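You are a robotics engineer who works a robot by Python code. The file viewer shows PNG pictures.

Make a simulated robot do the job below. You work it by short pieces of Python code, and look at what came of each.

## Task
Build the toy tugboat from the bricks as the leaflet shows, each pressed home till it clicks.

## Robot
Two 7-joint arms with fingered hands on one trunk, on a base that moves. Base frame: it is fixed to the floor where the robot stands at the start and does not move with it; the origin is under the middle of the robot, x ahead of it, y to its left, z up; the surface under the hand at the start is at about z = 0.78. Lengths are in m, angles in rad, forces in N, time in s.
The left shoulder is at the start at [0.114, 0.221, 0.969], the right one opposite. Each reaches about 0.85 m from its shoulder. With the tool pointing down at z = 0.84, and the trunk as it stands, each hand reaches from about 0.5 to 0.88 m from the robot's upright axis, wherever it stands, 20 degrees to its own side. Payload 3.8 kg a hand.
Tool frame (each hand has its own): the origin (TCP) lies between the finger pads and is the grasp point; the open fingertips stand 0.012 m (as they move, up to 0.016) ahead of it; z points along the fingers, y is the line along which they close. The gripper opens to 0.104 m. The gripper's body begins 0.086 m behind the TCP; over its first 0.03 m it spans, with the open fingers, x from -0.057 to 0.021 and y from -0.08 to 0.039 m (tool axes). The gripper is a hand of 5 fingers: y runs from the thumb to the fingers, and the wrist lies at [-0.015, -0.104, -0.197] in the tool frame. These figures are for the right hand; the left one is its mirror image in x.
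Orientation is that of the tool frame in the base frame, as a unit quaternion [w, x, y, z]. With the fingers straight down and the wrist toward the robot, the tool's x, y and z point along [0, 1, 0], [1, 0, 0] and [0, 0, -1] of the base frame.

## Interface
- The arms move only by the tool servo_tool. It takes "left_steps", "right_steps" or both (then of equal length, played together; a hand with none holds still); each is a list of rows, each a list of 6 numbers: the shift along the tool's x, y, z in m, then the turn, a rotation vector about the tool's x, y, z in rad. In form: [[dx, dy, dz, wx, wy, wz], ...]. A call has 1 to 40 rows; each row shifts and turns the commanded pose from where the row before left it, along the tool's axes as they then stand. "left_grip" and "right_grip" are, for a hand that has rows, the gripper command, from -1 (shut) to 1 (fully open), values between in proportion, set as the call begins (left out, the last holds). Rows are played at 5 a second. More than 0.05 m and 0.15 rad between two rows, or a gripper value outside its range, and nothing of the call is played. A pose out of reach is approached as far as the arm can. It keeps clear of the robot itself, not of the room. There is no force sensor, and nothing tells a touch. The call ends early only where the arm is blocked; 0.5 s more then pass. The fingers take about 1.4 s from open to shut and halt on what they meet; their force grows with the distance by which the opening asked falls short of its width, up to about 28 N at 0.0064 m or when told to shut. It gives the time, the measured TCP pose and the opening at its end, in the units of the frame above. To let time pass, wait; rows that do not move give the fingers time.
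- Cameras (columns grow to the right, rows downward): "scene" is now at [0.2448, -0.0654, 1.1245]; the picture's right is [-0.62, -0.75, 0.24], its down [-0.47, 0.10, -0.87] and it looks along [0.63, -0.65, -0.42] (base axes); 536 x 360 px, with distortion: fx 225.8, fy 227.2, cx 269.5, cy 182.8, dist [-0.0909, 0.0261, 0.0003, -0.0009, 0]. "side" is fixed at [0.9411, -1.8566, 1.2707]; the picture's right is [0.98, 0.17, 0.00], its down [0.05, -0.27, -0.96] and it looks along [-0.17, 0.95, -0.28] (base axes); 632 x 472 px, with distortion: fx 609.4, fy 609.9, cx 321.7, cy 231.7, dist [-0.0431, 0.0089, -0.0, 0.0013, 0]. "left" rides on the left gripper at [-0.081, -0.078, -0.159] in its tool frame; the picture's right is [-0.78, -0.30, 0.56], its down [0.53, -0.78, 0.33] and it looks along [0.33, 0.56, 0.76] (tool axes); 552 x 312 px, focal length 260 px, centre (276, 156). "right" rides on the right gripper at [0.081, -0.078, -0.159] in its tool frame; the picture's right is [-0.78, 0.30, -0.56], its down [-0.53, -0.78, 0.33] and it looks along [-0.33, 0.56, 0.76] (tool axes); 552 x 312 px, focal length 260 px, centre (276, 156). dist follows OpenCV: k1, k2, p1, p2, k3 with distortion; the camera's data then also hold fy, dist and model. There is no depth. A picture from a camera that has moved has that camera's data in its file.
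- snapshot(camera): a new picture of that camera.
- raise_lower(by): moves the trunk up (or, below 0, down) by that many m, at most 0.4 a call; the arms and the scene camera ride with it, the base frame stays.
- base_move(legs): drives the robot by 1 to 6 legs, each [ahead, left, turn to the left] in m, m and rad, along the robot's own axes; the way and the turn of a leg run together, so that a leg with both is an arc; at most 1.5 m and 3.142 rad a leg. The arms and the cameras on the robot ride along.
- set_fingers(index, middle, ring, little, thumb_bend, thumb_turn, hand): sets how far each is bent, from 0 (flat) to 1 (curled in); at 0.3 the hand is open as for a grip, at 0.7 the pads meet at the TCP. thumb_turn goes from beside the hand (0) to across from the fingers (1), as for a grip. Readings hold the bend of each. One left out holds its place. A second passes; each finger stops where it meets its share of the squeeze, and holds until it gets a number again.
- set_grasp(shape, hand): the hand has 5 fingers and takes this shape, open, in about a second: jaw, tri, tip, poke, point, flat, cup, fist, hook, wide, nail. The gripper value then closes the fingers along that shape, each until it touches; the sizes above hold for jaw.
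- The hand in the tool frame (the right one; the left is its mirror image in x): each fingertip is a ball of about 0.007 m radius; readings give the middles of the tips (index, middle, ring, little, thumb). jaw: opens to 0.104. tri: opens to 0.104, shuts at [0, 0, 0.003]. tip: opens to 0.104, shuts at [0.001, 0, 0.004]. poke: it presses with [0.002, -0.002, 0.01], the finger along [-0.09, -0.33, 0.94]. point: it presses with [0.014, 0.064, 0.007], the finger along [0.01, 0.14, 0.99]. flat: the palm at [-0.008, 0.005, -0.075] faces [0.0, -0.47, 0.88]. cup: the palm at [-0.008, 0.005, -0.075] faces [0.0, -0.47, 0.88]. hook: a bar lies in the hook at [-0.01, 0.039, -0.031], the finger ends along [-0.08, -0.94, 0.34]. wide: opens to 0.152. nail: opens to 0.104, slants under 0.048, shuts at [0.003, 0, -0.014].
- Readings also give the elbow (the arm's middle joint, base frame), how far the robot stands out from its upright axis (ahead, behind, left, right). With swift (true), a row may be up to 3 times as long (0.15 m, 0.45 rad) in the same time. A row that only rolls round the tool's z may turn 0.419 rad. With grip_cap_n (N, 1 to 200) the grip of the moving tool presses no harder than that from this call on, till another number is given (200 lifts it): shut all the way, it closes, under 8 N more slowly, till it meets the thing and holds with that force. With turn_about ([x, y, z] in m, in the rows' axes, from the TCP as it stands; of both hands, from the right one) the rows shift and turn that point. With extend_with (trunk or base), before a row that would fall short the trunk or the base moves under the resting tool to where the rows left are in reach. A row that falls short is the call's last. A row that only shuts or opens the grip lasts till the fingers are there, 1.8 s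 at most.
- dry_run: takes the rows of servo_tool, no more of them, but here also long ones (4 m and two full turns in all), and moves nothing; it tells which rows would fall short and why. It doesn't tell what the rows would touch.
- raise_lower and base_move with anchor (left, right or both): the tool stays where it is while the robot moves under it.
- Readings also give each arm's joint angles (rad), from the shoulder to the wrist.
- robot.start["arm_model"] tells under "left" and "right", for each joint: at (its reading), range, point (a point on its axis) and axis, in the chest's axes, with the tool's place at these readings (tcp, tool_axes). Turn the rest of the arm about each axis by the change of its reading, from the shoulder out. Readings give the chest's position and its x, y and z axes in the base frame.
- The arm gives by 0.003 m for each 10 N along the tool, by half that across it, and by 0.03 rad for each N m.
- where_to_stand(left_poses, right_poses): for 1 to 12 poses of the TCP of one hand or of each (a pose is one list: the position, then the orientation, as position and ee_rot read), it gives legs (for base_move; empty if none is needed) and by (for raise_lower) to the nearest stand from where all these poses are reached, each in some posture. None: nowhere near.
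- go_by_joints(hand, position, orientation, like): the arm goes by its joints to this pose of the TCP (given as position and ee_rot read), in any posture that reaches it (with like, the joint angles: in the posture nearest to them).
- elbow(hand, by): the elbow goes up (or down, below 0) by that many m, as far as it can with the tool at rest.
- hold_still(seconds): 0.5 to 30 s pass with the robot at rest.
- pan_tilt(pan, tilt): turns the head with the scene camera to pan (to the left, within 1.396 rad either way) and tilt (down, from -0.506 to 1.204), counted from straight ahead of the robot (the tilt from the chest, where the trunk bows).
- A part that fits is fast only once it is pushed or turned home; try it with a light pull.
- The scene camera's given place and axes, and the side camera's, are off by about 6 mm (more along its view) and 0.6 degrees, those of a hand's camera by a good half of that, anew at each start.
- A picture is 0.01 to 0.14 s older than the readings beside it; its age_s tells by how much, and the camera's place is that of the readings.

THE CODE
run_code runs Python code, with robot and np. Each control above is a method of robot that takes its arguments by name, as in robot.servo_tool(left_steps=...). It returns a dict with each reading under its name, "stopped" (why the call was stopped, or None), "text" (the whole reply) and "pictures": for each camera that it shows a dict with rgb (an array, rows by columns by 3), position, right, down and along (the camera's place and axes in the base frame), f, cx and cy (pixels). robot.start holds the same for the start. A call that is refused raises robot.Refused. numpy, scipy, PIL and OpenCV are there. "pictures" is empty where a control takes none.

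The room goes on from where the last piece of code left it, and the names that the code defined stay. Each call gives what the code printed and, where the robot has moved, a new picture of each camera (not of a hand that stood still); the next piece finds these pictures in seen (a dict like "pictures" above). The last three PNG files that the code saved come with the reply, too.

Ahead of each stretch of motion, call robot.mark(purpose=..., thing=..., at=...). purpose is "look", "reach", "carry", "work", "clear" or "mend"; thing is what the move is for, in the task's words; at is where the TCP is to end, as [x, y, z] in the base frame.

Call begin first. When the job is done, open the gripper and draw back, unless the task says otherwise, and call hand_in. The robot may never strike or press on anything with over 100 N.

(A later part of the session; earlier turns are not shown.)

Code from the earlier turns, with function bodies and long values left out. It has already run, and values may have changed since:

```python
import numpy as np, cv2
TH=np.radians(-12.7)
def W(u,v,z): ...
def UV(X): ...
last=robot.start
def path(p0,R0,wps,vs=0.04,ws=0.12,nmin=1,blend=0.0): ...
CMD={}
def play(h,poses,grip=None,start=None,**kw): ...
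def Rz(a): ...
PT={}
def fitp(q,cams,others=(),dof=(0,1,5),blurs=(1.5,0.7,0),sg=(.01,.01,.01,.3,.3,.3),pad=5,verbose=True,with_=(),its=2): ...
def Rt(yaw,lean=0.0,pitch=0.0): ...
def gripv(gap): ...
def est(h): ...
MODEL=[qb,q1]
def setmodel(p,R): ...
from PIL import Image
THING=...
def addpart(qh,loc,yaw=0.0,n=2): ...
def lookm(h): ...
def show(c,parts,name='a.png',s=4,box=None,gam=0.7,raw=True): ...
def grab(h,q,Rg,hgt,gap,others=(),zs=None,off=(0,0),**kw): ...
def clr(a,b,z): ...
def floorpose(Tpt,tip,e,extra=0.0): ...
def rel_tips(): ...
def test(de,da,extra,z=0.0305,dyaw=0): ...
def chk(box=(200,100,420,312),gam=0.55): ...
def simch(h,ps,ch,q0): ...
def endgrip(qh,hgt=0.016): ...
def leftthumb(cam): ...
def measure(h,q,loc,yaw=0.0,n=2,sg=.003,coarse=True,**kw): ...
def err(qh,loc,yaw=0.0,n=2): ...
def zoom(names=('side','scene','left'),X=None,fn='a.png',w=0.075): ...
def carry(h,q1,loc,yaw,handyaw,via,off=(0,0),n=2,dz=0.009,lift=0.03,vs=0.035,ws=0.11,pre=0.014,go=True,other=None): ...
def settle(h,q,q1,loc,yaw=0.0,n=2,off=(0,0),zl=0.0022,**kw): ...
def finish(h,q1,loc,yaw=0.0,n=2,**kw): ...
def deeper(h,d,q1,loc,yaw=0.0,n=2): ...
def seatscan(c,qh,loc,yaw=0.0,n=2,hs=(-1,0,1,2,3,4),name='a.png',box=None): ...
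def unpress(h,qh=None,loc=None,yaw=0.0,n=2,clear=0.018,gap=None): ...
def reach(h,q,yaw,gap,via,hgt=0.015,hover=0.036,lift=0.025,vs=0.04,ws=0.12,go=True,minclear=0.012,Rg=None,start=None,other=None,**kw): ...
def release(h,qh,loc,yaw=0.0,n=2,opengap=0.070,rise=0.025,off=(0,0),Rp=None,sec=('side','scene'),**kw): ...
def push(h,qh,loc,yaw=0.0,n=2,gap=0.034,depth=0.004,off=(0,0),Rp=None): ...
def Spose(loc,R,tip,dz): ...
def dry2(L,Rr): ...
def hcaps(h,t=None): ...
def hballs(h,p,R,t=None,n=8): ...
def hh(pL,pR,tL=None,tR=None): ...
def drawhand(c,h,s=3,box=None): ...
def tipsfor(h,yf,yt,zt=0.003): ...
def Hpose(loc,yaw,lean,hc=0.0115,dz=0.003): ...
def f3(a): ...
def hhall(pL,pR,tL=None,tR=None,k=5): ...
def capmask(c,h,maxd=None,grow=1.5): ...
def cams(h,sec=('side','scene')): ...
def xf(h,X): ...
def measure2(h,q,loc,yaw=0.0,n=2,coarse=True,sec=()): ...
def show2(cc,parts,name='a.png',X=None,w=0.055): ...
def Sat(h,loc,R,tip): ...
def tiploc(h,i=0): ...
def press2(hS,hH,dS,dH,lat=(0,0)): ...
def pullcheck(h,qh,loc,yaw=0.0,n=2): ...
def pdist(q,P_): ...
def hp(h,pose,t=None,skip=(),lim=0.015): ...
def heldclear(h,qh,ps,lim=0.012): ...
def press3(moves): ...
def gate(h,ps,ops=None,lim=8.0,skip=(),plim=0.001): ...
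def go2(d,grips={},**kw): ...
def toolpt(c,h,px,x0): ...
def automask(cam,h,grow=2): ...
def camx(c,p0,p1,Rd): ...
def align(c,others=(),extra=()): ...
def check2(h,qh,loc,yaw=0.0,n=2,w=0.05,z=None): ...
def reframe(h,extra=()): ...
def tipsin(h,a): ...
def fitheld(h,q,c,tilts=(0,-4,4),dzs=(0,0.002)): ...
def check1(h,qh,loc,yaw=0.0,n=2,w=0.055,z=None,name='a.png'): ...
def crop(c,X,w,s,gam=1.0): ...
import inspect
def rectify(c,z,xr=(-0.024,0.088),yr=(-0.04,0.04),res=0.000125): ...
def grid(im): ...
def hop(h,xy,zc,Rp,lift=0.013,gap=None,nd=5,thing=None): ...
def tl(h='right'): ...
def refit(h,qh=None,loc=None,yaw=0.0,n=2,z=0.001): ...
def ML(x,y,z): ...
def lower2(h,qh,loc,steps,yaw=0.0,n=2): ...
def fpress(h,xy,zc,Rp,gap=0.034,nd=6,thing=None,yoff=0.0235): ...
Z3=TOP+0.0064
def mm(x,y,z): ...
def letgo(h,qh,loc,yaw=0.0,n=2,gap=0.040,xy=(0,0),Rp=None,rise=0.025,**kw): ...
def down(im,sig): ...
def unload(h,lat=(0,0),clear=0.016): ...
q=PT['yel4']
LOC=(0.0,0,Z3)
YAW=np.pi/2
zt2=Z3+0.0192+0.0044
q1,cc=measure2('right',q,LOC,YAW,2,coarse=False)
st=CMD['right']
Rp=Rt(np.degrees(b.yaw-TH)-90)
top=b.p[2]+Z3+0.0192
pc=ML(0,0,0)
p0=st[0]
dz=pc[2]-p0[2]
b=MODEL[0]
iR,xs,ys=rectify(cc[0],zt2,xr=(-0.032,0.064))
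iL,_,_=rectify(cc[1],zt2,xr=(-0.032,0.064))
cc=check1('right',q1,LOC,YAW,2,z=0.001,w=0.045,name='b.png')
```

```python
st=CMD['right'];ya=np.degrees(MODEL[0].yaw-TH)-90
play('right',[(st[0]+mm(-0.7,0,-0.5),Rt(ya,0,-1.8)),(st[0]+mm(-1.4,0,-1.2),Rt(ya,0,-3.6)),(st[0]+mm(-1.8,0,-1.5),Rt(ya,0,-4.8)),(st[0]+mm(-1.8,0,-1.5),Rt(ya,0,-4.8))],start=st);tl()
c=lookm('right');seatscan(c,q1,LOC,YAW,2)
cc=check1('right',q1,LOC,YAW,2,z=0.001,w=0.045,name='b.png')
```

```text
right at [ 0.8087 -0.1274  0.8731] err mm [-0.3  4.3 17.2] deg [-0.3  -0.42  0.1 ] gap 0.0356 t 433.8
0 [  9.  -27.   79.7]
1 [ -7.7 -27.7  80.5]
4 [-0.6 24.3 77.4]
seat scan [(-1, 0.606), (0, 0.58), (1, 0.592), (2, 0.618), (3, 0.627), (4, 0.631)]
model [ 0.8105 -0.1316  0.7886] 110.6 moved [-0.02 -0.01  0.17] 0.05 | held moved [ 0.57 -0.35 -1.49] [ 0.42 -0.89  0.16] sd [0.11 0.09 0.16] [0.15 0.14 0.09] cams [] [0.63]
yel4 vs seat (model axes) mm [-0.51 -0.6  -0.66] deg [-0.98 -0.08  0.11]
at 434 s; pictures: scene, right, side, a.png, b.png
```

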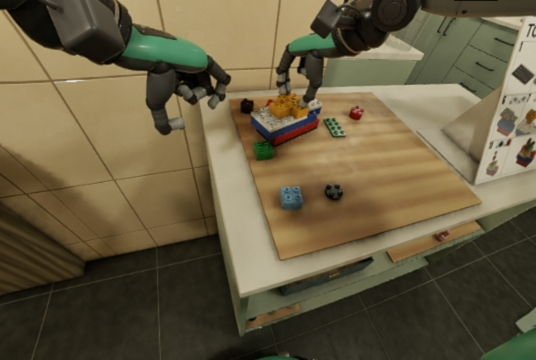

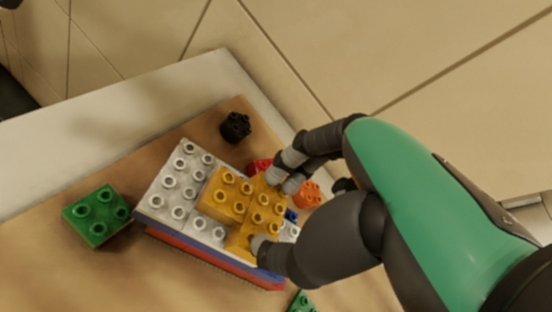

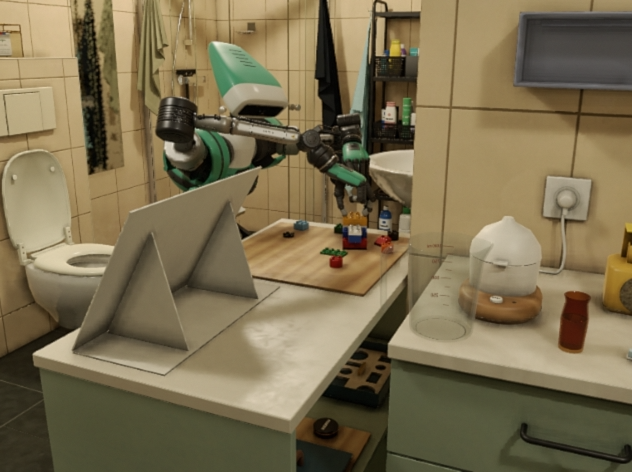

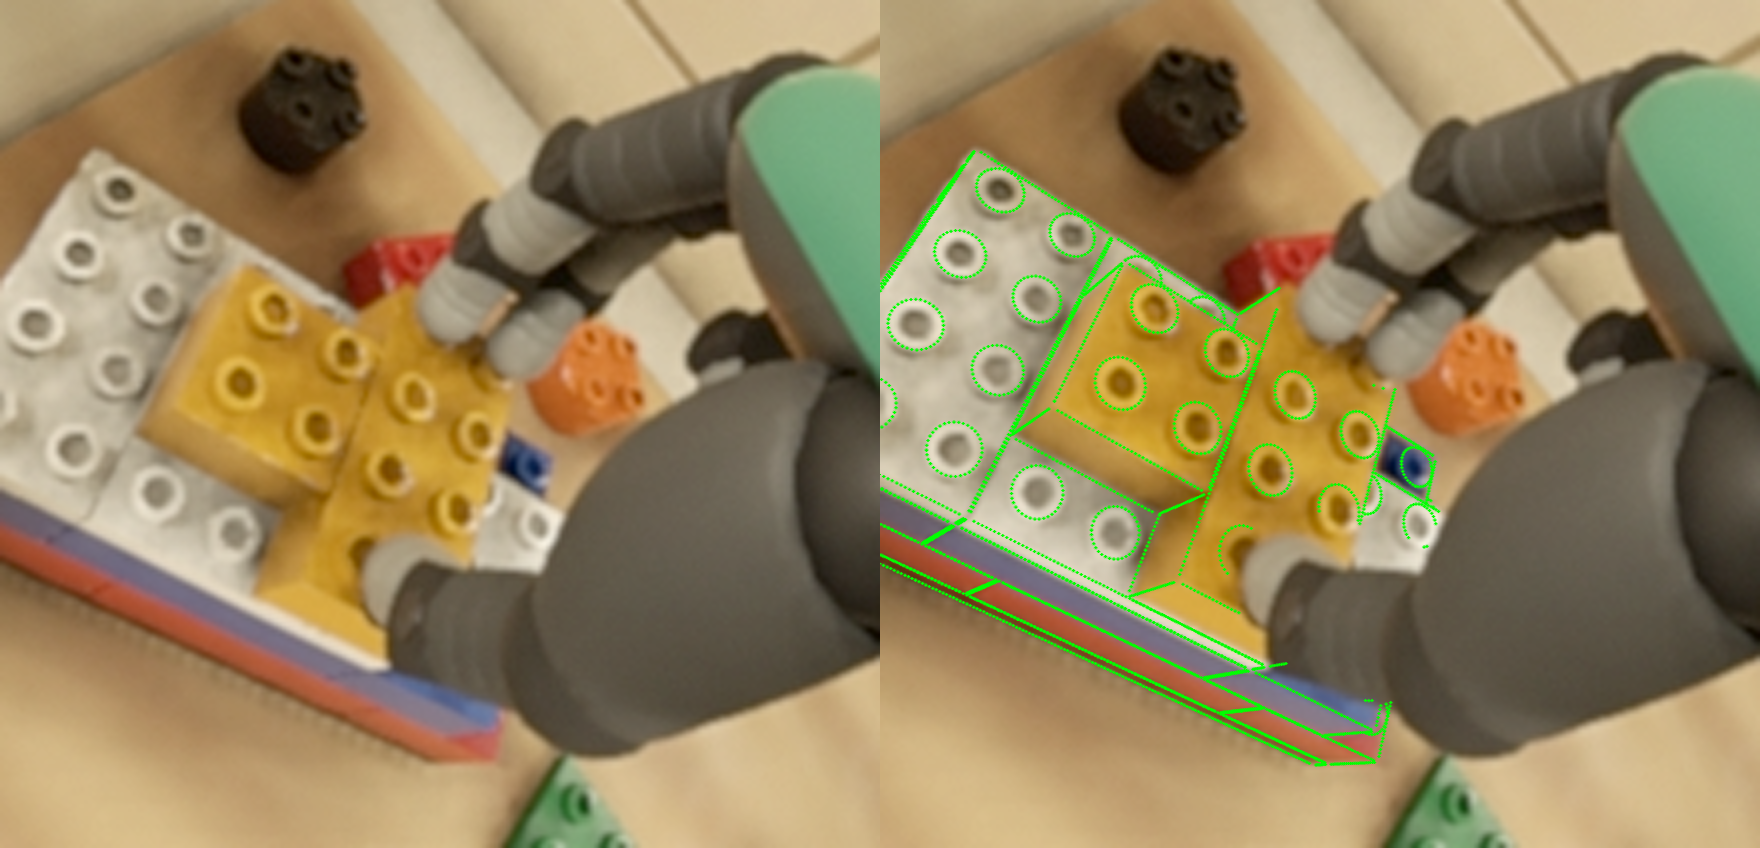

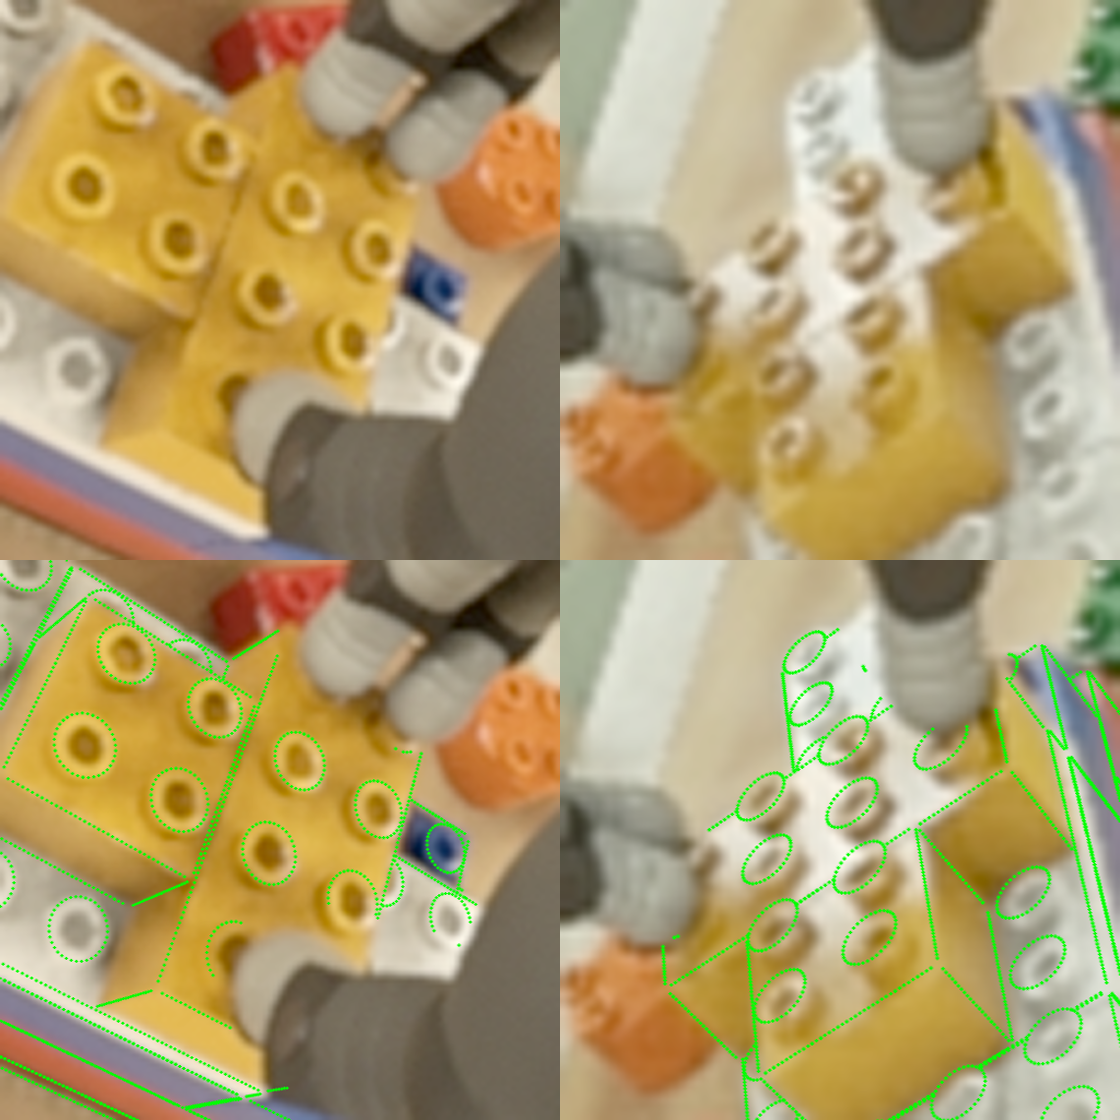

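```python
st=CMD['right'];z1=est('right')[0][2];o=mm(2.0,0,0);p0=st[0];R0=Rt(ya,0,-3)
t=np.array(last['right_fingertips']);g=max(t[0,1],t[1,1])-t[4,1]-0.0148
robot.mark(purpose='clear',thing='tugboat',at=[float(p0[0]),float(p0[1]),float(z1+0.018)])
play('right',[(np.r_[(p0+o*f)[:2],z],R0) for z,f in ((p0[2]+0.6*(z1-p0[2]),0.6),(z1-0.002,1),(z1+0.001,1),(z1+0.005,1),(z1+0.018,1))],gripv(g),start=st)
c=refit('right',q1,LOC,YAW,2,z=0);seatscan(c,q1,LOC,YAW,2);addpart(q1,LOC,YAW,2);setmodel(np.r_[MODEL[0].p[:2],0.7885],Rz(MODEL[0].yaw))
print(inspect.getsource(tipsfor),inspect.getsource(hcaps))
for k in ('orange','slope','bround'): print(k,UV(PT[k].p),np.degrees(PT[k].yaw-TH))
```

```text
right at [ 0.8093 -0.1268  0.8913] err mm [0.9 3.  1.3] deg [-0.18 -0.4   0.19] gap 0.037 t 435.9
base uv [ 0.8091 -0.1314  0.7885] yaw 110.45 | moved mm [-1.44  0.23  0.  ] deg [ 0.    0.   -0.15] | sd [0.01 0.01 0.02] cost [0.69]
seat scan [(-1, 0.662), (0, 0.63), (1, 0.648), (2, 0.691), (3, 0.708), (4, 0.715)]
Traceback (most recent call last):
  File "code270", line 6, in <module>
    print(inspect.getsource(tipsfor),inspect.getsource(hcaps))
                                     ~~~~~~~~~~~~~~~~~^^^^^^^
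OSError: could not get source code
at 436 s; pictures: scene, right, side, a.png
```

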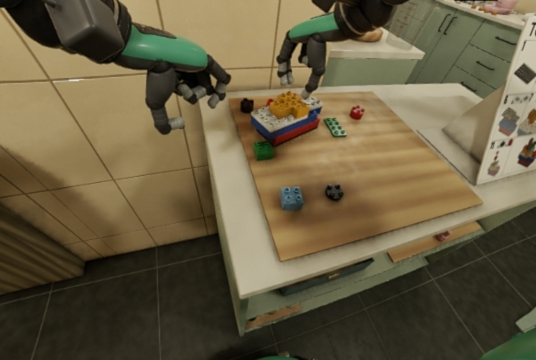

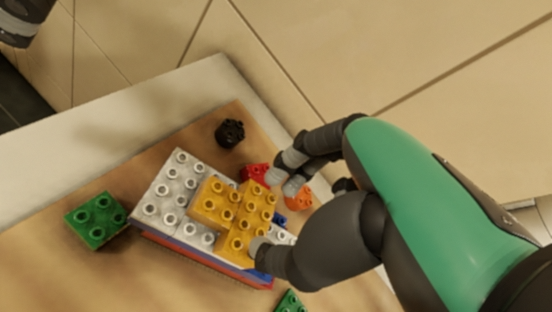

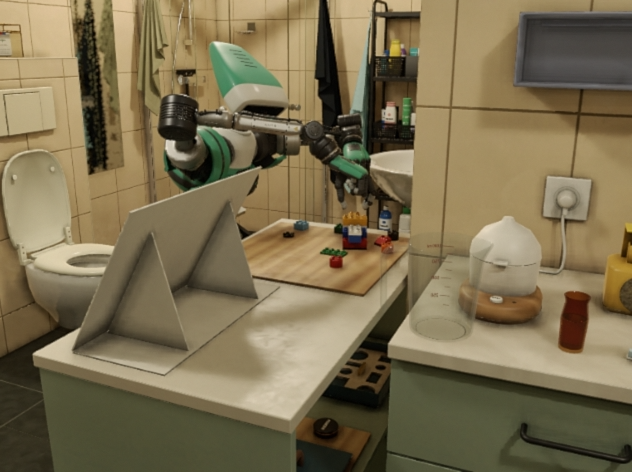

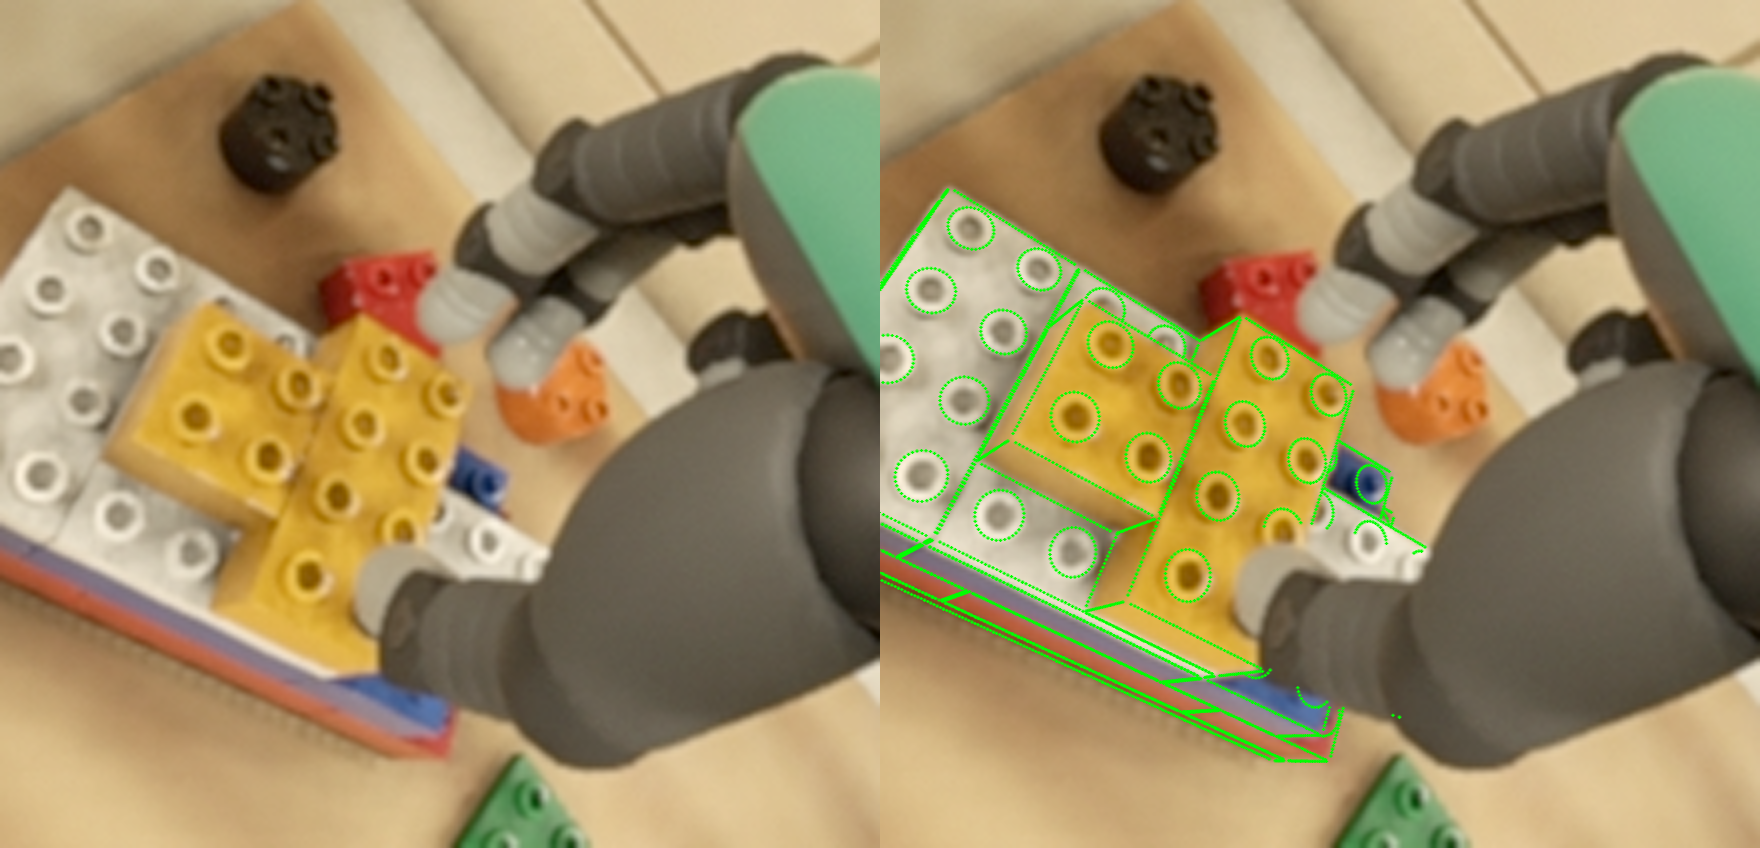

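```python
print([(np.round(a*1e3).tolist(),np.round(b_*1e3).tolist(),round(r_*1e3,1)) for a,b_,r_ in hcaps('right',None)])
for k in ('orange','slope','bround'): print(k,UV(PT[k].p),np.degrees(PT[k].yaw-TH))
show(c,MODEL+[PT[k] for k in ('orange','slope','bround','gplate')])
```

```text
[([8.0, 25.0, 4.0], [8.0, 36.0, -12.0], 7.5), ([8.0, 36.0, -12.0], [8.0, 46.0, -36.0], 8.5), ([8.0, 46.0, -36.0], [10.0, 28.0, -82.0], 10.0), ([10.0, 28.0, -82.0], [4.0, -55.0, -122.0], 16.0), ([-9.0, 26.0, 4.0], [-9.0, 37.0, -12.0], 7.5), ([-9.0, 37.0, -12.0], [-9.0, 47.0, -36.0], 8.5), ([-9.0, 47.0, -36.0], [-10.0, 28.0, -82.0], 10.0), ([-10.0, 28.0, -82.0], [-10.0, -55.0, -122.0], 16.0), ([-25.0, -7.0, -56.0], [-25.0, -2.0, -44.0], 7.5), ([-25.0, -2.0, -44.0], [-29.0, 18.0, -42.0], 8.5), ([-29.0, 18.0, -42.0], [-29.0, 28.0, -82.0], 10.0), ([-29.0, 28.0, -82.0], [-23.0, -55.0, -122.0], 16.0), ([-36.0, -8.0, -62.0], [-36.0, -2.0, -44.0], 7.5), ([-36.0, -2.0, -44.0], [-47.0, 18.0, -42.0], 8.5), ([-47.0, 18.0, -42.0], [-47.0, 28.0, -88.0], 10.0), ([-47.0, 28.0, -88.0], [-36.0, -55.0, -122.0], 16.0), ([1.0, -27.0, 3.0], [1.0, -30.0, -7.0], 8.0), ([1.0, -30.0, -7.0], [1.0, -36.0, -30.0], 10.5), ([1.0, -36.0, -30.0], [3.0, -32.0, -55.0], 12.0), ([3.0, -32.0, -55.0], [6.0, -24.0, -88.0], 18.0), ([-15.0, -70.0, -140.0], [-15.0, -104.0, -197.0], 36.0), ([83.0, -83.0, -166.0], [88.0, -92.0, -178.0], 20.0), ([70.0, -85.0, -170.0], [0.0, -85.0, -175.0], 15.0)]
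orange [ 0.9147 -0.1718  0.787 ] 43.466435762473324
slope [ 0.8865 -0.1172  0.787 ] -117.23485784609068
bround [ 0.8969 -0.0564  0.787 ] 50.400267870666866
at 436 s; pictures: a.png
```

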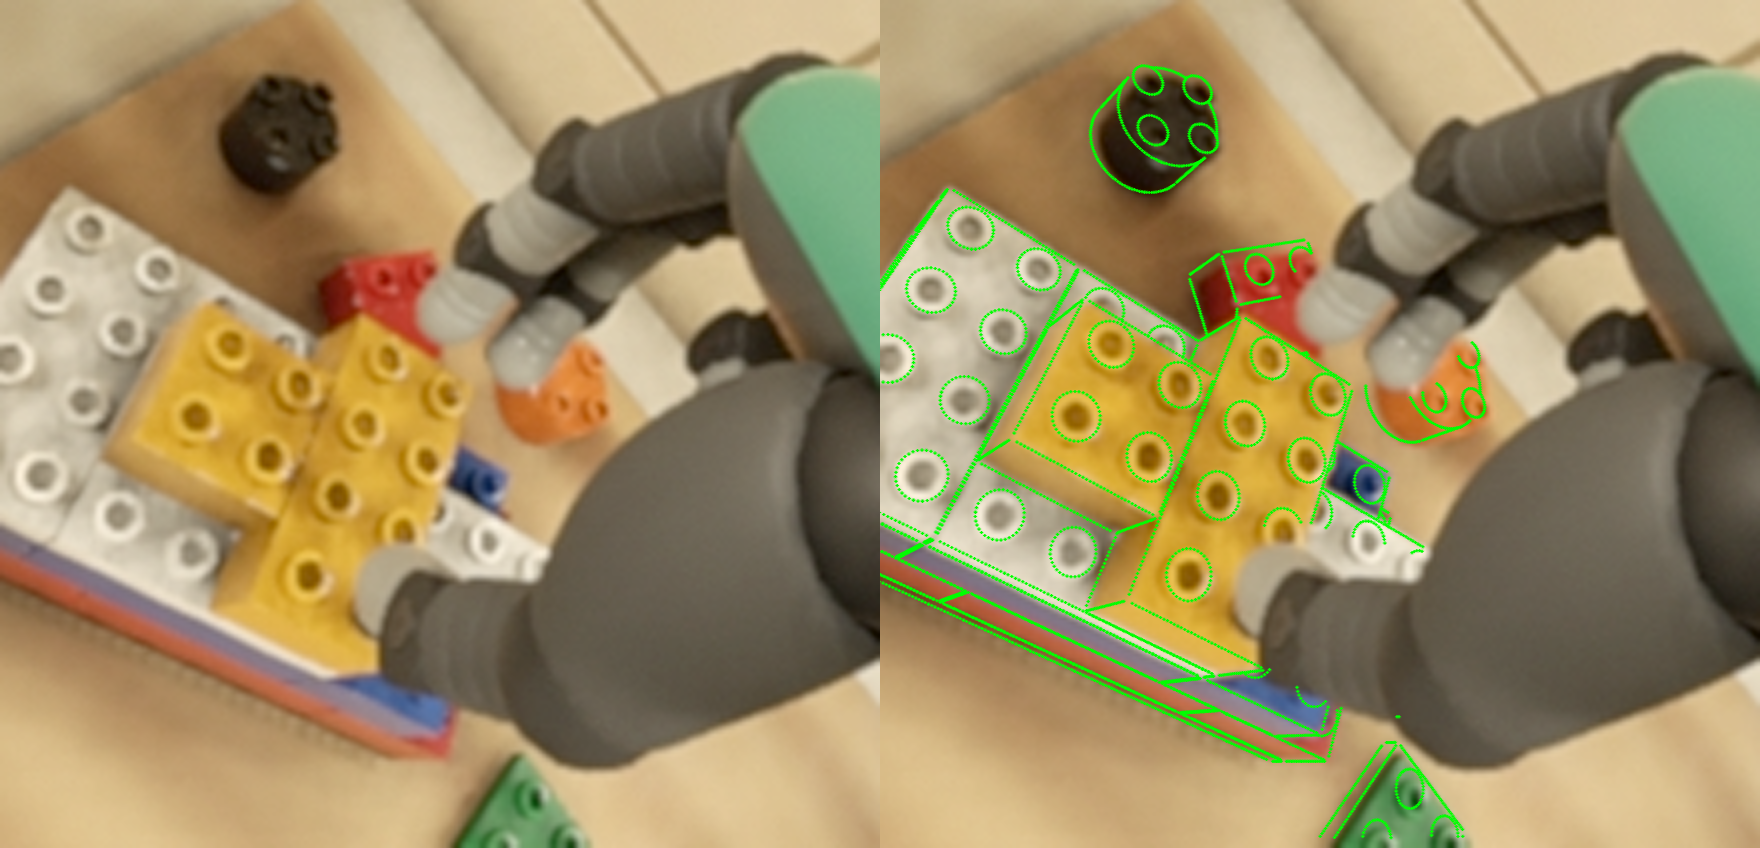

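```python
for k in ('orange','slope','bround','gplate'): fitp(PT[k],c,others=MODEL,dof=(0,1),blurs=(2.5,1.5,0.7,0))
T45=tipsfor('right',0.029,-0.0305)
def chk(k,Rg,hgt=0.015,off=(0,0),t=T45,h='right'):
    pg=PT[k].p+[0,0,hgt]+Rg@[off[0],off[1],0];o={}
    for dz in (0,0.01,0.02,0.035,0.05):
        for n_,d_,i_ in hp(h,(pg+[0,0,dz],Rg),t,skip=(k,),lim=0.02):
            if d_<o.get(n_,(99,))[0]: o[n_]=(d_,i_,dz)
    print(k,o)
chk('orange',Rt(43.5));chk('orange',Rt(30));
for p_ in (0,6,10): chk('slope',Rt(-27.3,0,p_),off=(0.004,0))
chk('bround',Rt(50.4));chk('bround',Rt(-39.6))
sl=PT['slope'];print({k:v for k,v in vars(sl).items() if np.isscalar(v)})
```

```text
orange uv [ 0.9154 -0.1751  0.787 ] yaw 43.47 | moved mm [ 0.66 -3.26  0.  ] deg [0. 0. 0.] | sd [0.08 0.08] cost [0.37]
slope uv [ 0.8857 -0.1199  0.787 ] yaw -117.23 | moved mm [-0.82 -2.75  0.  ] deg [0. 0. 0.] | sd [0.1  0.09] cost [0.35]
bround uv [ 0.8967 -0.0585  0.787 ] yaw 50.40 | moved mm [-0.22 -2.16  0.  ] deg [0. 0. 0.] | sd [0.05 0.04] cost [0.14]
gplate uv [ 0.7951 -0.2448  0.787 ] yaw -4.67 | moved mm [-1.01 -3.1   0.  ] deg [0. 0. 0.] | sd [0.11 0.09] cost [0.69]
orange {}
orange {'blue2': (18.8, 18, 0), 'redD': (15.9, 17, 0), 'whiteB': (18.8, 18, 0), 'base': (19.0, 17, 0)}
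slope {'blueA': (8.9, 18, 0), 'blueD': (12.0, 13, 0), 'yel4': (8.3, 19, 0), 'redA': (12.3, 17, 0), 'redB': (18.2, 18, 0), 'orange': (2.0, 5, 0), 'white4': (8.9, 18, 0.01), 'base': (16.0, 17, 0)}
slope {'blueA': (11.2, 18, 0), 'blueD': (14.9, 13, 0), 'yel4': (11.2, 18, 0.01), 'redA': (14.2, 17, 0), 'orange': (1.3, 5, 0), 'white4': (11.2, 18, 0), 'base': (17.9, 17, 0)}
slope {'blueA': (12.9, 18, 0), 'blueD': (16.7, 13, 0), 'yel4': (12.9, 18, 0), 'redA': (15.2, 17, 0), 'orange': (1.2, 5, 0), 'white4': (12.9, 18, 0), 'base': (18.7, 16, 0)}
bround {'slope': (3.9, 17, 0)}
bround {'slope': (17.8, 5, 0)}
{'name': 'slope', 'nx': 2, 'ny': 2, 'hk': 'H', 'kind': 'slope'}
at 436 s; pictures: none, as the robot has not moved
```

```python
q=PT['orange'];Rg=Rt(43.5)
via=[(W(0.87,-0.155,0.892),Rt(36)),(W(0.91,-0.173,0.872),Rg)]
st=est('right');pg=q.p+[0,0,0.015];ps=path(*st,via+[(pg+[0,0,0.048],Rg),(pg+[0,0,0.036],Rg)],vs=0.04)
print([hp('right',p_,T45,lim=0.012) for p_ in ps])
c=reach('right',q,0,0.046,via,Rg=Rg,lift=0,vs=0.03)
```

```text
[[], [], [], [], [], []]
rows 7 ikerr 0.0001 clear [0.151 0.246] elbow [ 0.527 -0.308  1.04 ] minz 1.04 [-0.85  2.39  1.01  1.1   2.35 -0.87 -0.69]
right [ 0.9167 -0.1764  0.8375] t 438.5 elbow [ 0.5254 -0.3075  1.0539] tri [0.52, 0.52, 0.95, 0.96, 0.54, 1.0]
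orange uv [ 0.9165 -0.1727  0.787 ] yaw 43.78 | moved mm [1.12 2.38 0.  ] deg [0.   0.   0.32] | sd [0.03 0.02 0.12] cost [0.36]
at 439 s; pictures: scene, right, side, a.png
```

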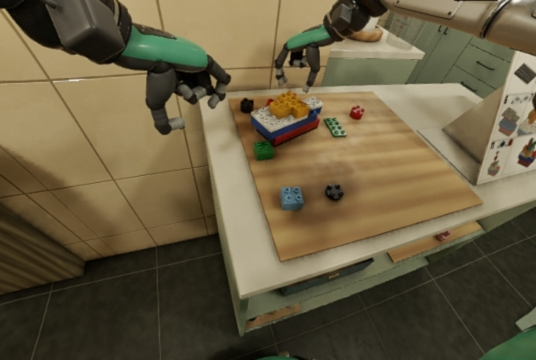

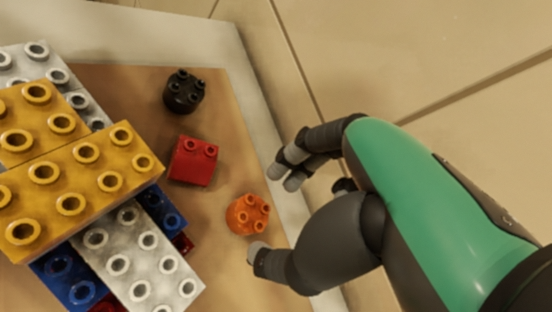

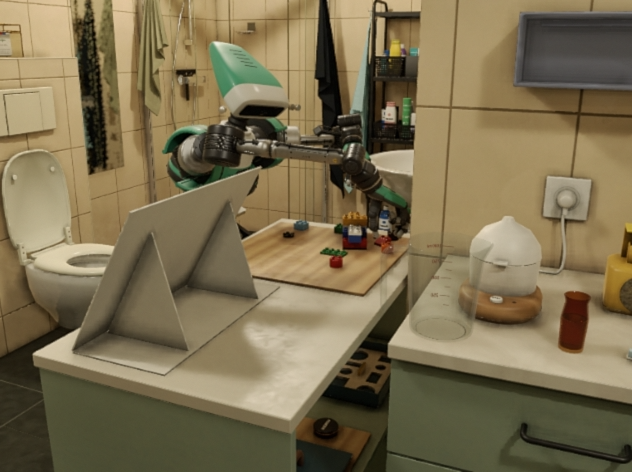

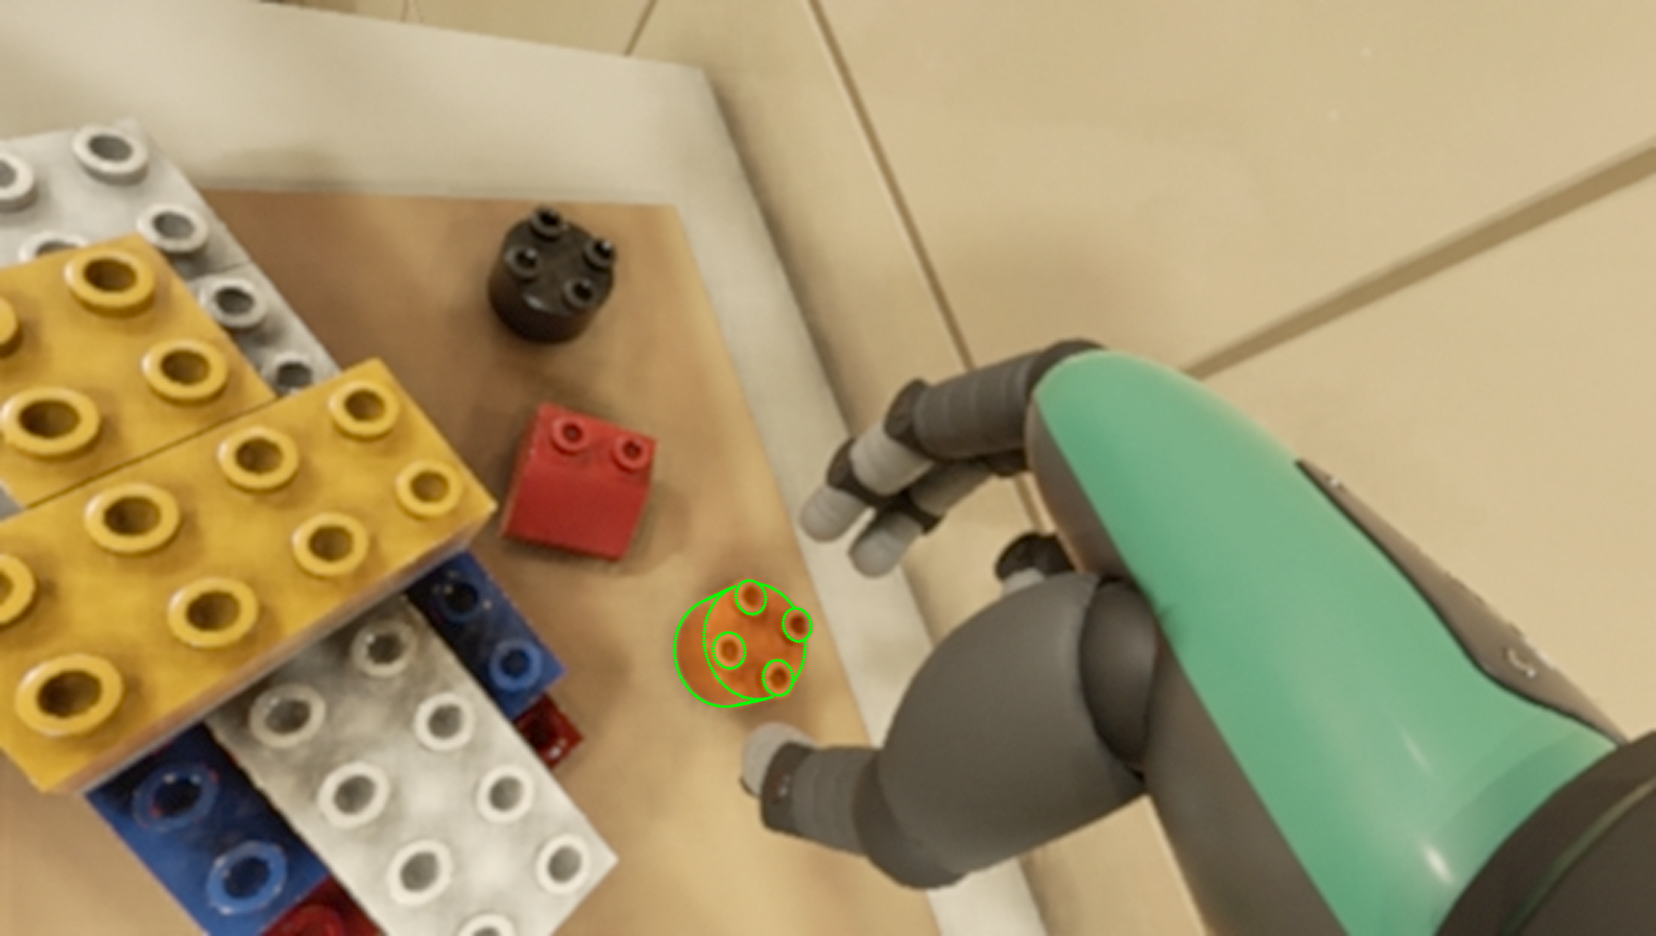

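```python
Rg=Rt(np.degrees(q.yaw-TH))
q1,c=grab('right',q,Rg,0.0158,0.0215);show(c,[q1],'b.png')
LOC=(0.064,0,Z3);YAW=0.0;my=np.degrees(MODEL[0].yaw-TH)
via=[(W(0.895,-0.15,0.885),Rt(37)),(W(0.82,-0.065,0.897),Rt(my-88))]
ps=carry('right',q1,LOC,YAW,my-90,via,n=4,off=(0.004,0),dz=0.010,go=False);gate('right',ps,skip=('orange',));print(heldclear('right',q1,ps))
```

```text
right at [ 0.917  -0.1718  0.8009] err mm [ 0.5  0.9 -1.9] deg [ 0.04 -0.25 -0.16] gap 0.0439 t 439.8
orange uv [ 0.9165 -0.1748  0.787 ] yaw 42.94 | moved mm [-0.01 -2.13  0.  ] deg [ 0.    0.   -0.84] | sd [0.03 0.03 0.16] cost [0.43]
in tool [-0.6 -0.4 15.6] elbow [ 0.5296 -0.3075  1.0384]
right at [ 0.9165 -0.1723  0.8026] gap 0.0224 t 441.4
[[8.3, 19.1, 3.3], [-9.0, 19.6, 2.6], [0.2, -20.1, 2.1]]
orange uv [ 0.9173 -0.1745  0.787 ] yaw 41.95 | moved mm [0.85 0.3  0.  ] deg [-0.82 -1.6  -1.  ] | sd [0.11 0.09 0.24 0.24 0.14] cost [0.33]
held [-1.   1.4 14.2]
rows 12 ikerr 0.0001 clear [0.153 0.251] elbow [ 0.445 -0.318  1.149] minz 1.045 [-0.2   2.37  0.62  1.94  1.86 -0.66  0.53]
hands min 61.5 hits []
[(25, 'slope'), (30, 'slope'), (37, 'blueD'), (23, 'yel4'), (19, 'yel4'), (20, 'yel4'), (19, 'yel2'), (10, 'yel2'), (10, 'yel2'), (7, 'yel2'), (5, 'yel2'), (4, 'yel2')]
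at 441 s; pictures: scene, right, side, b.png
```

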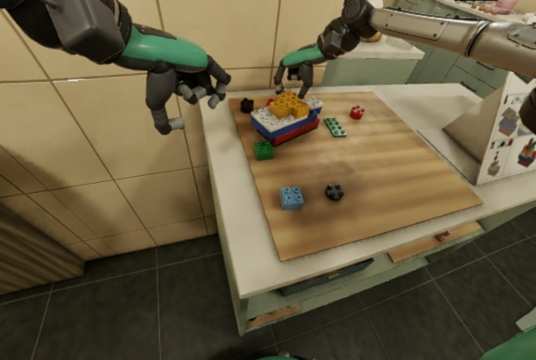

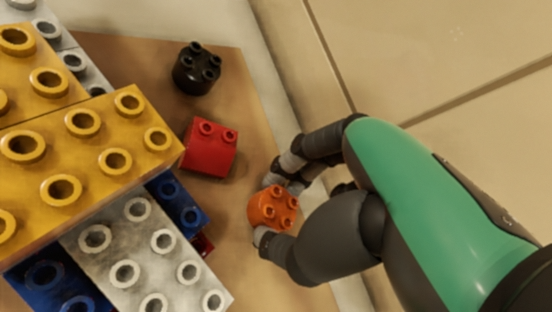

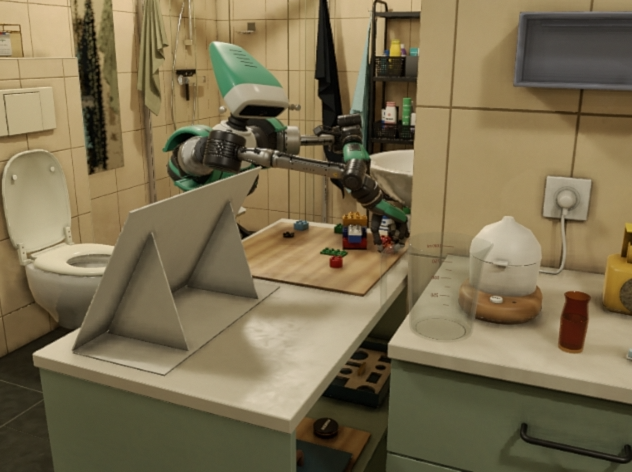

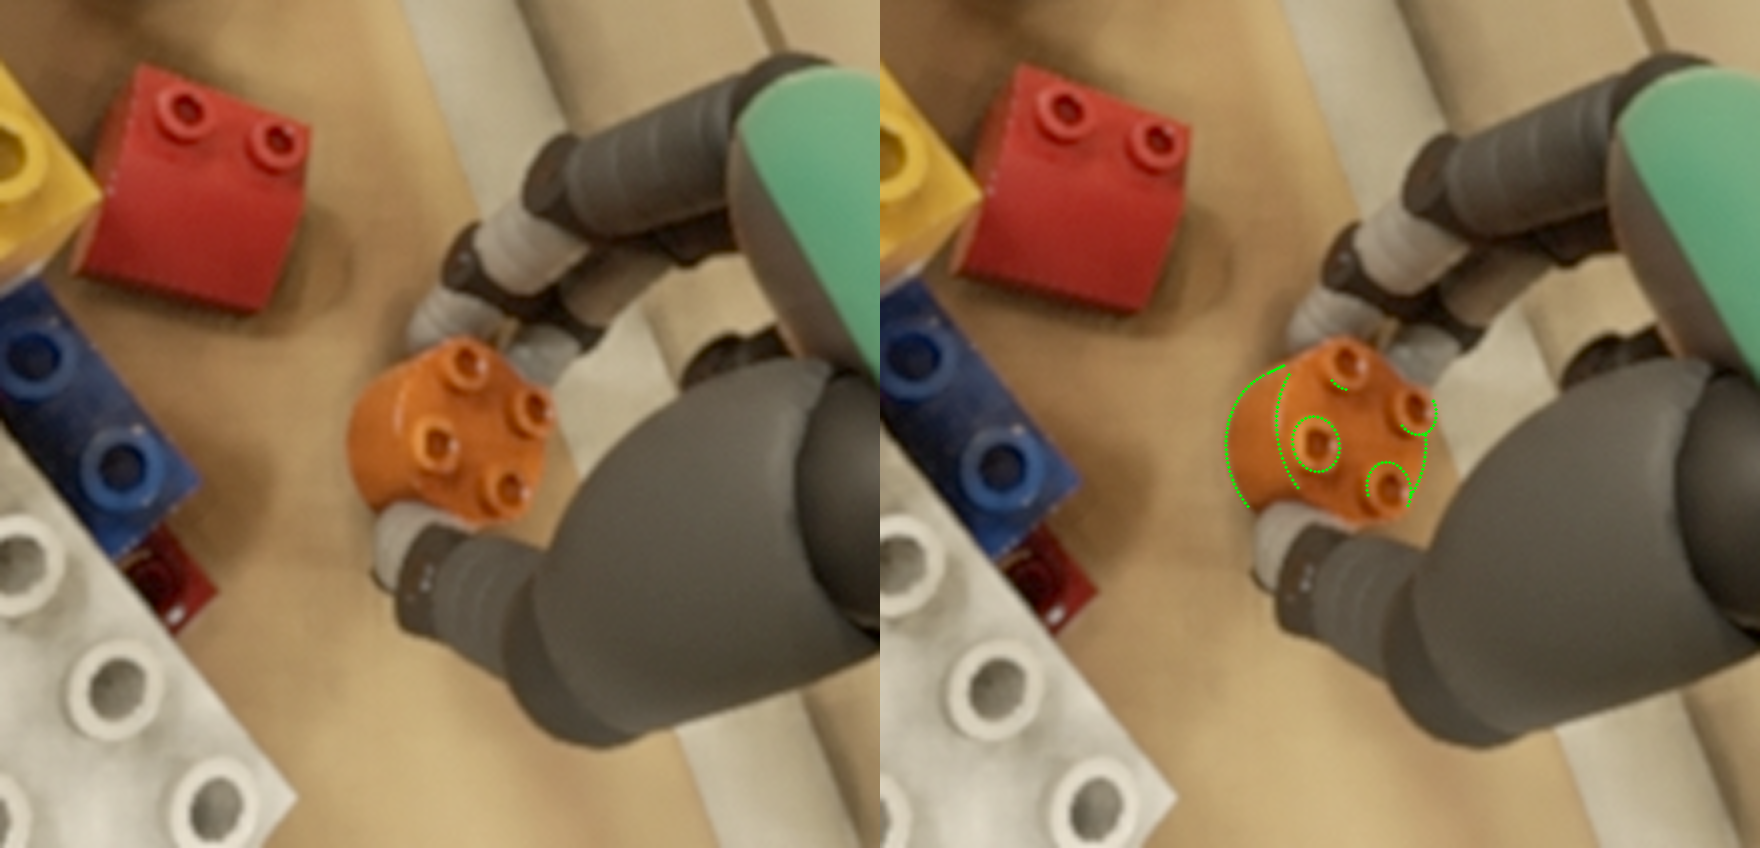

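```python
carry('right',q1,LOC,YAW,my-90,via,n=4,off=(0.004,0),dz=0.010)
q1,cc=measure2('right',q,LOC,YAW,4);q1,cc=measure2('right',q,LOC,YAW,4,coarse=False);show2(cc,MODEL+[q1],w=0.045)
```

```text
rows 12 ikerr 0.0001 clear [0.153 0.251] elbow [ 0.445 -0.318  1.149] minz 1.045 [-0.2   2.37  0.62  1.94  1.86 -0.66  0.53]
right [ 0.7863 -0.0669  0.8641] t 444.3 [[8.3, 19.1, 3.3], [-8.5, 17.6, 3.9], [0.3, -19.6, 3.3]] elbow [ 0.4526 -0.3351  1.1273]
model [ 0.8098 -0.131   0.7874] 110.48 moved [ 0.41 -0.53 -1.09] 0.08 | held moved [-1.28  0.46  1.21] [0.86 0.79 0.02] sd [0.12 0.09 0.2 ] [0.21 0.24 0.19] cams [] [0.59]
align left [ 3.1 -0.3 -1.5] [-0.02 -0.01 -0.1 ] 0.72
model [ 0.8098 -0.131   0.7874] 110.48 moved [ 0.02 -0.01 -0.03] 0.0 | held moved [-0.4   0.19  0.69] [ 0.05  0.27 -0.1 ] sd [0.08 0.07 0.1 ] [0.19 0.23 0.17] cams [-0.  0.] [0.59, 0.71]
orange vs seat (model axes) mm [ 5.77  0.91 11.57] deg [ 0.9  -1.35 -0.  ]
held [ 0.5 -0.  12.3]
model [ 0.8098 -0.131   0.7874] 110.48 moved [-0.01  0.    0.01] -0.0 | held moved [ 0.35 -0.17 -0.6 ] [-0.11 -0.19 -0.02] sd [0.12 0.09 0.19] [0.21 0.24 0.18] cams [] [0.59]
align left [ 3.1 -0.3 -1.6] [-0.01 -0.01 -0.09] 0.7
model [ 0.8098 -0.131   0.7874] 110.48 moved [-0.01  0.01 -0.  ] 0.0 | held moved [-0.29  0.17  0.56] [0.14 0.14 0.02] sd [0.08 0.06 0.1 ] [0.19 0.22 0.17] cams [-0.  0.] [0.59, 0.69]
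orange vs seat (model axes) mm [ 5.74  0.85 11.51] deg [ 0.84 -1.36 -0.  ]
held [ 0.5  0.1 12.4]
at 444 s; pictures: scene, right, side, a.png
```

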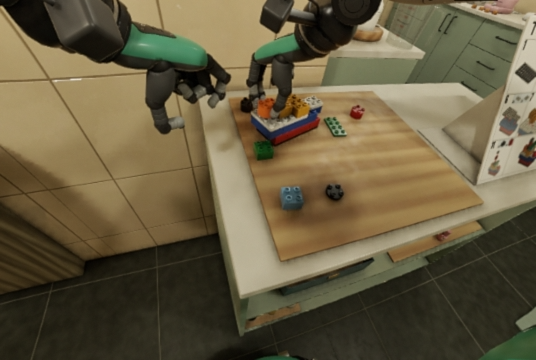

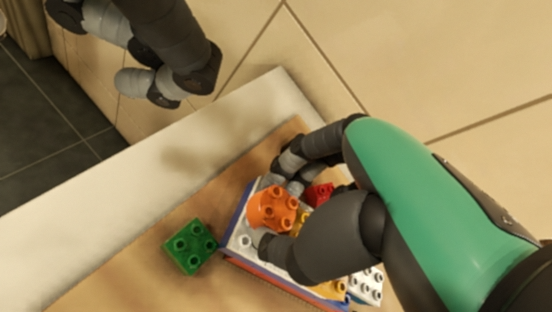

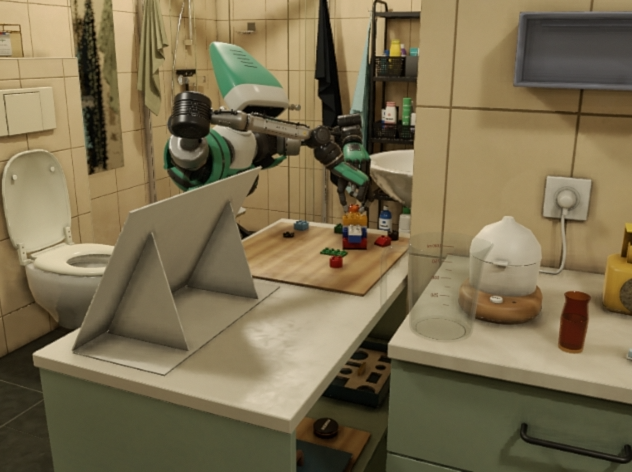

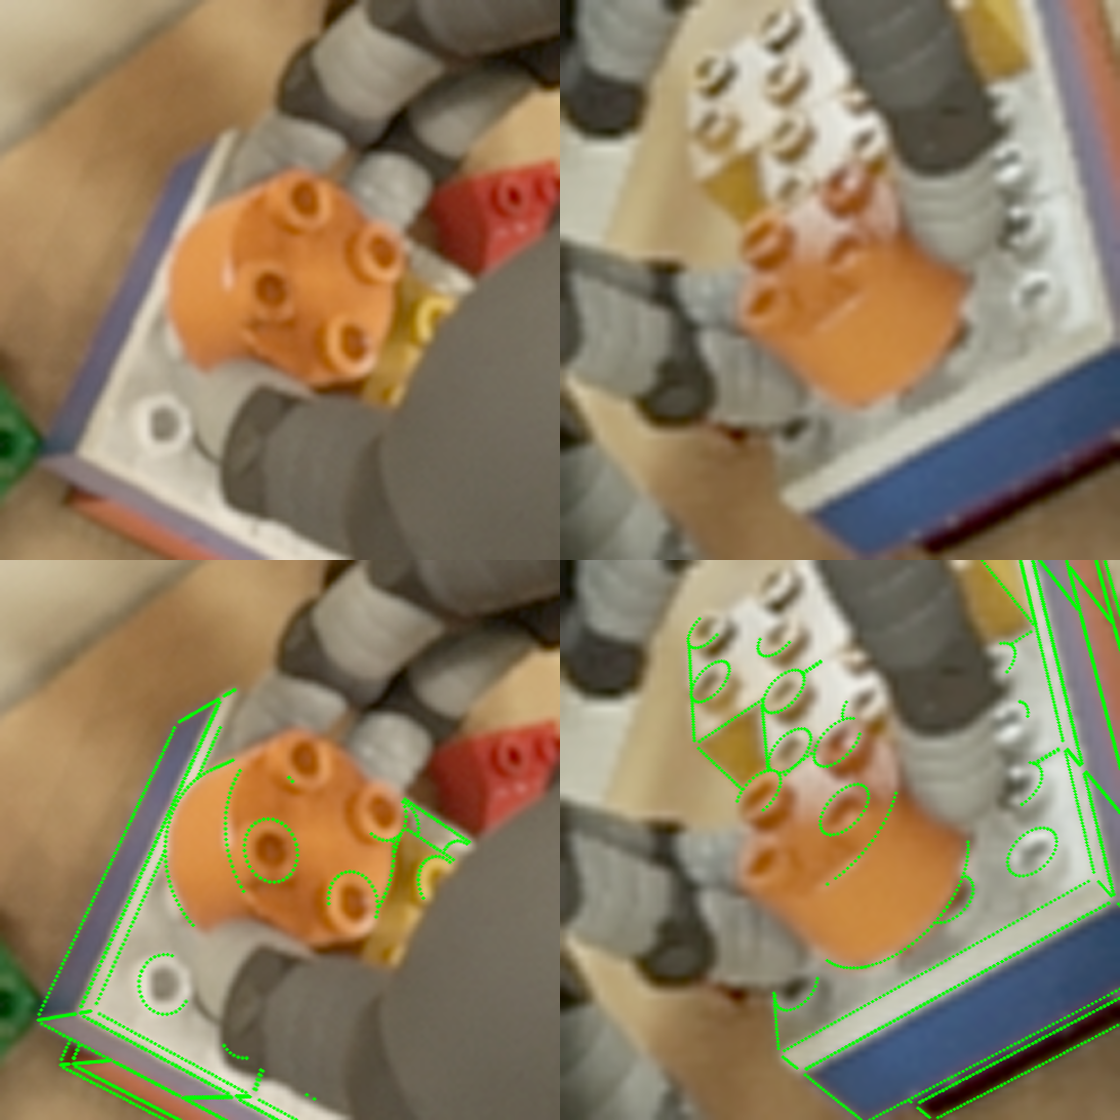

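```python
lower2('right',q1,LOC,[(2.8,0.4,9.8),(0.8,0.3,7.2),(0.3,0.25,5.5),(0.3,0.25,3.6),(0.3,0.25,2.6)],YAW,4)
for k in range(2): q1,cc=measure2('right',q,LOC,YAW,4,coarse=False)
show2(cc,MODEL+[q1],w=0.045)
```

```text
right at [ 0.7871 -0.0698  0.8561] err mm [-0.1  1.6  2.5] deg [ 0.18 -0.12  0.08] gap 0.0243 t 445.8
model [ 0.8106 -0.131   0.7897] 111.04 moved [ 0.82 -0.02  2.32] 0.56 | held moved [ 0.09 -0.61 -0.81] [-0.87 -0.02 -0.15] sd [0.14 0.1  0.22] [0.24 0.25 0.21] cams [] [0.54]
align left [ 1.9  0.3 -3.8] [-0.05 -0.04 -0.19] 0.79
model [ 0.8105 -0.1309  0.7899] 111.04 moved [-0.07  0.05  0.19] -0.0 | held moved [-0.42  0.1   0.48] [0.1  0.73 0.09] sd [0.09 0.08 0.12] [0.21 0.23 0.19] cams [ 0.2 -0.1] [0.54, 0.79]
orange vs seat (model axes) mm [-0.52  0.    2.72] deg [ 0.76  0.5  -0.57]
held [ 0.1 -0.6 12.7]
model [ 0.8105 -0.131   0.7899] 111.04 moved [ 0.01 -0.02 -0.02] -0.0 | held moved [ 0.35 -0.05 -0.32] [-0.28 -0.92 -0.05] sd [0.16 0.12 0.25] [0.24 0.27 0.2 ] cams [] [0.55]
align left [ 1.8  0.5 -3.8] [ 0.02 -0.05 -0.15] 0.83
model [ 0.8105 -0.131   0.7899] 111.04 moved [-0.  0. -0.] 0.0 | held moved [-0.25  0.01  0.21] [0.3  0.89 0.04] sd [0.08 0.08 0.12] [0.21 0.22 0.19] cams [-0.  0.] [0.55, 0.83]
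orange vs seat (model axes) mm [-0.58 -0.07  2.63] deg [ 0.72  0.49 -0.58]
held [-0.  -0.5 12.8]
at 446 s; pictures: scene, right, side, a.png
```

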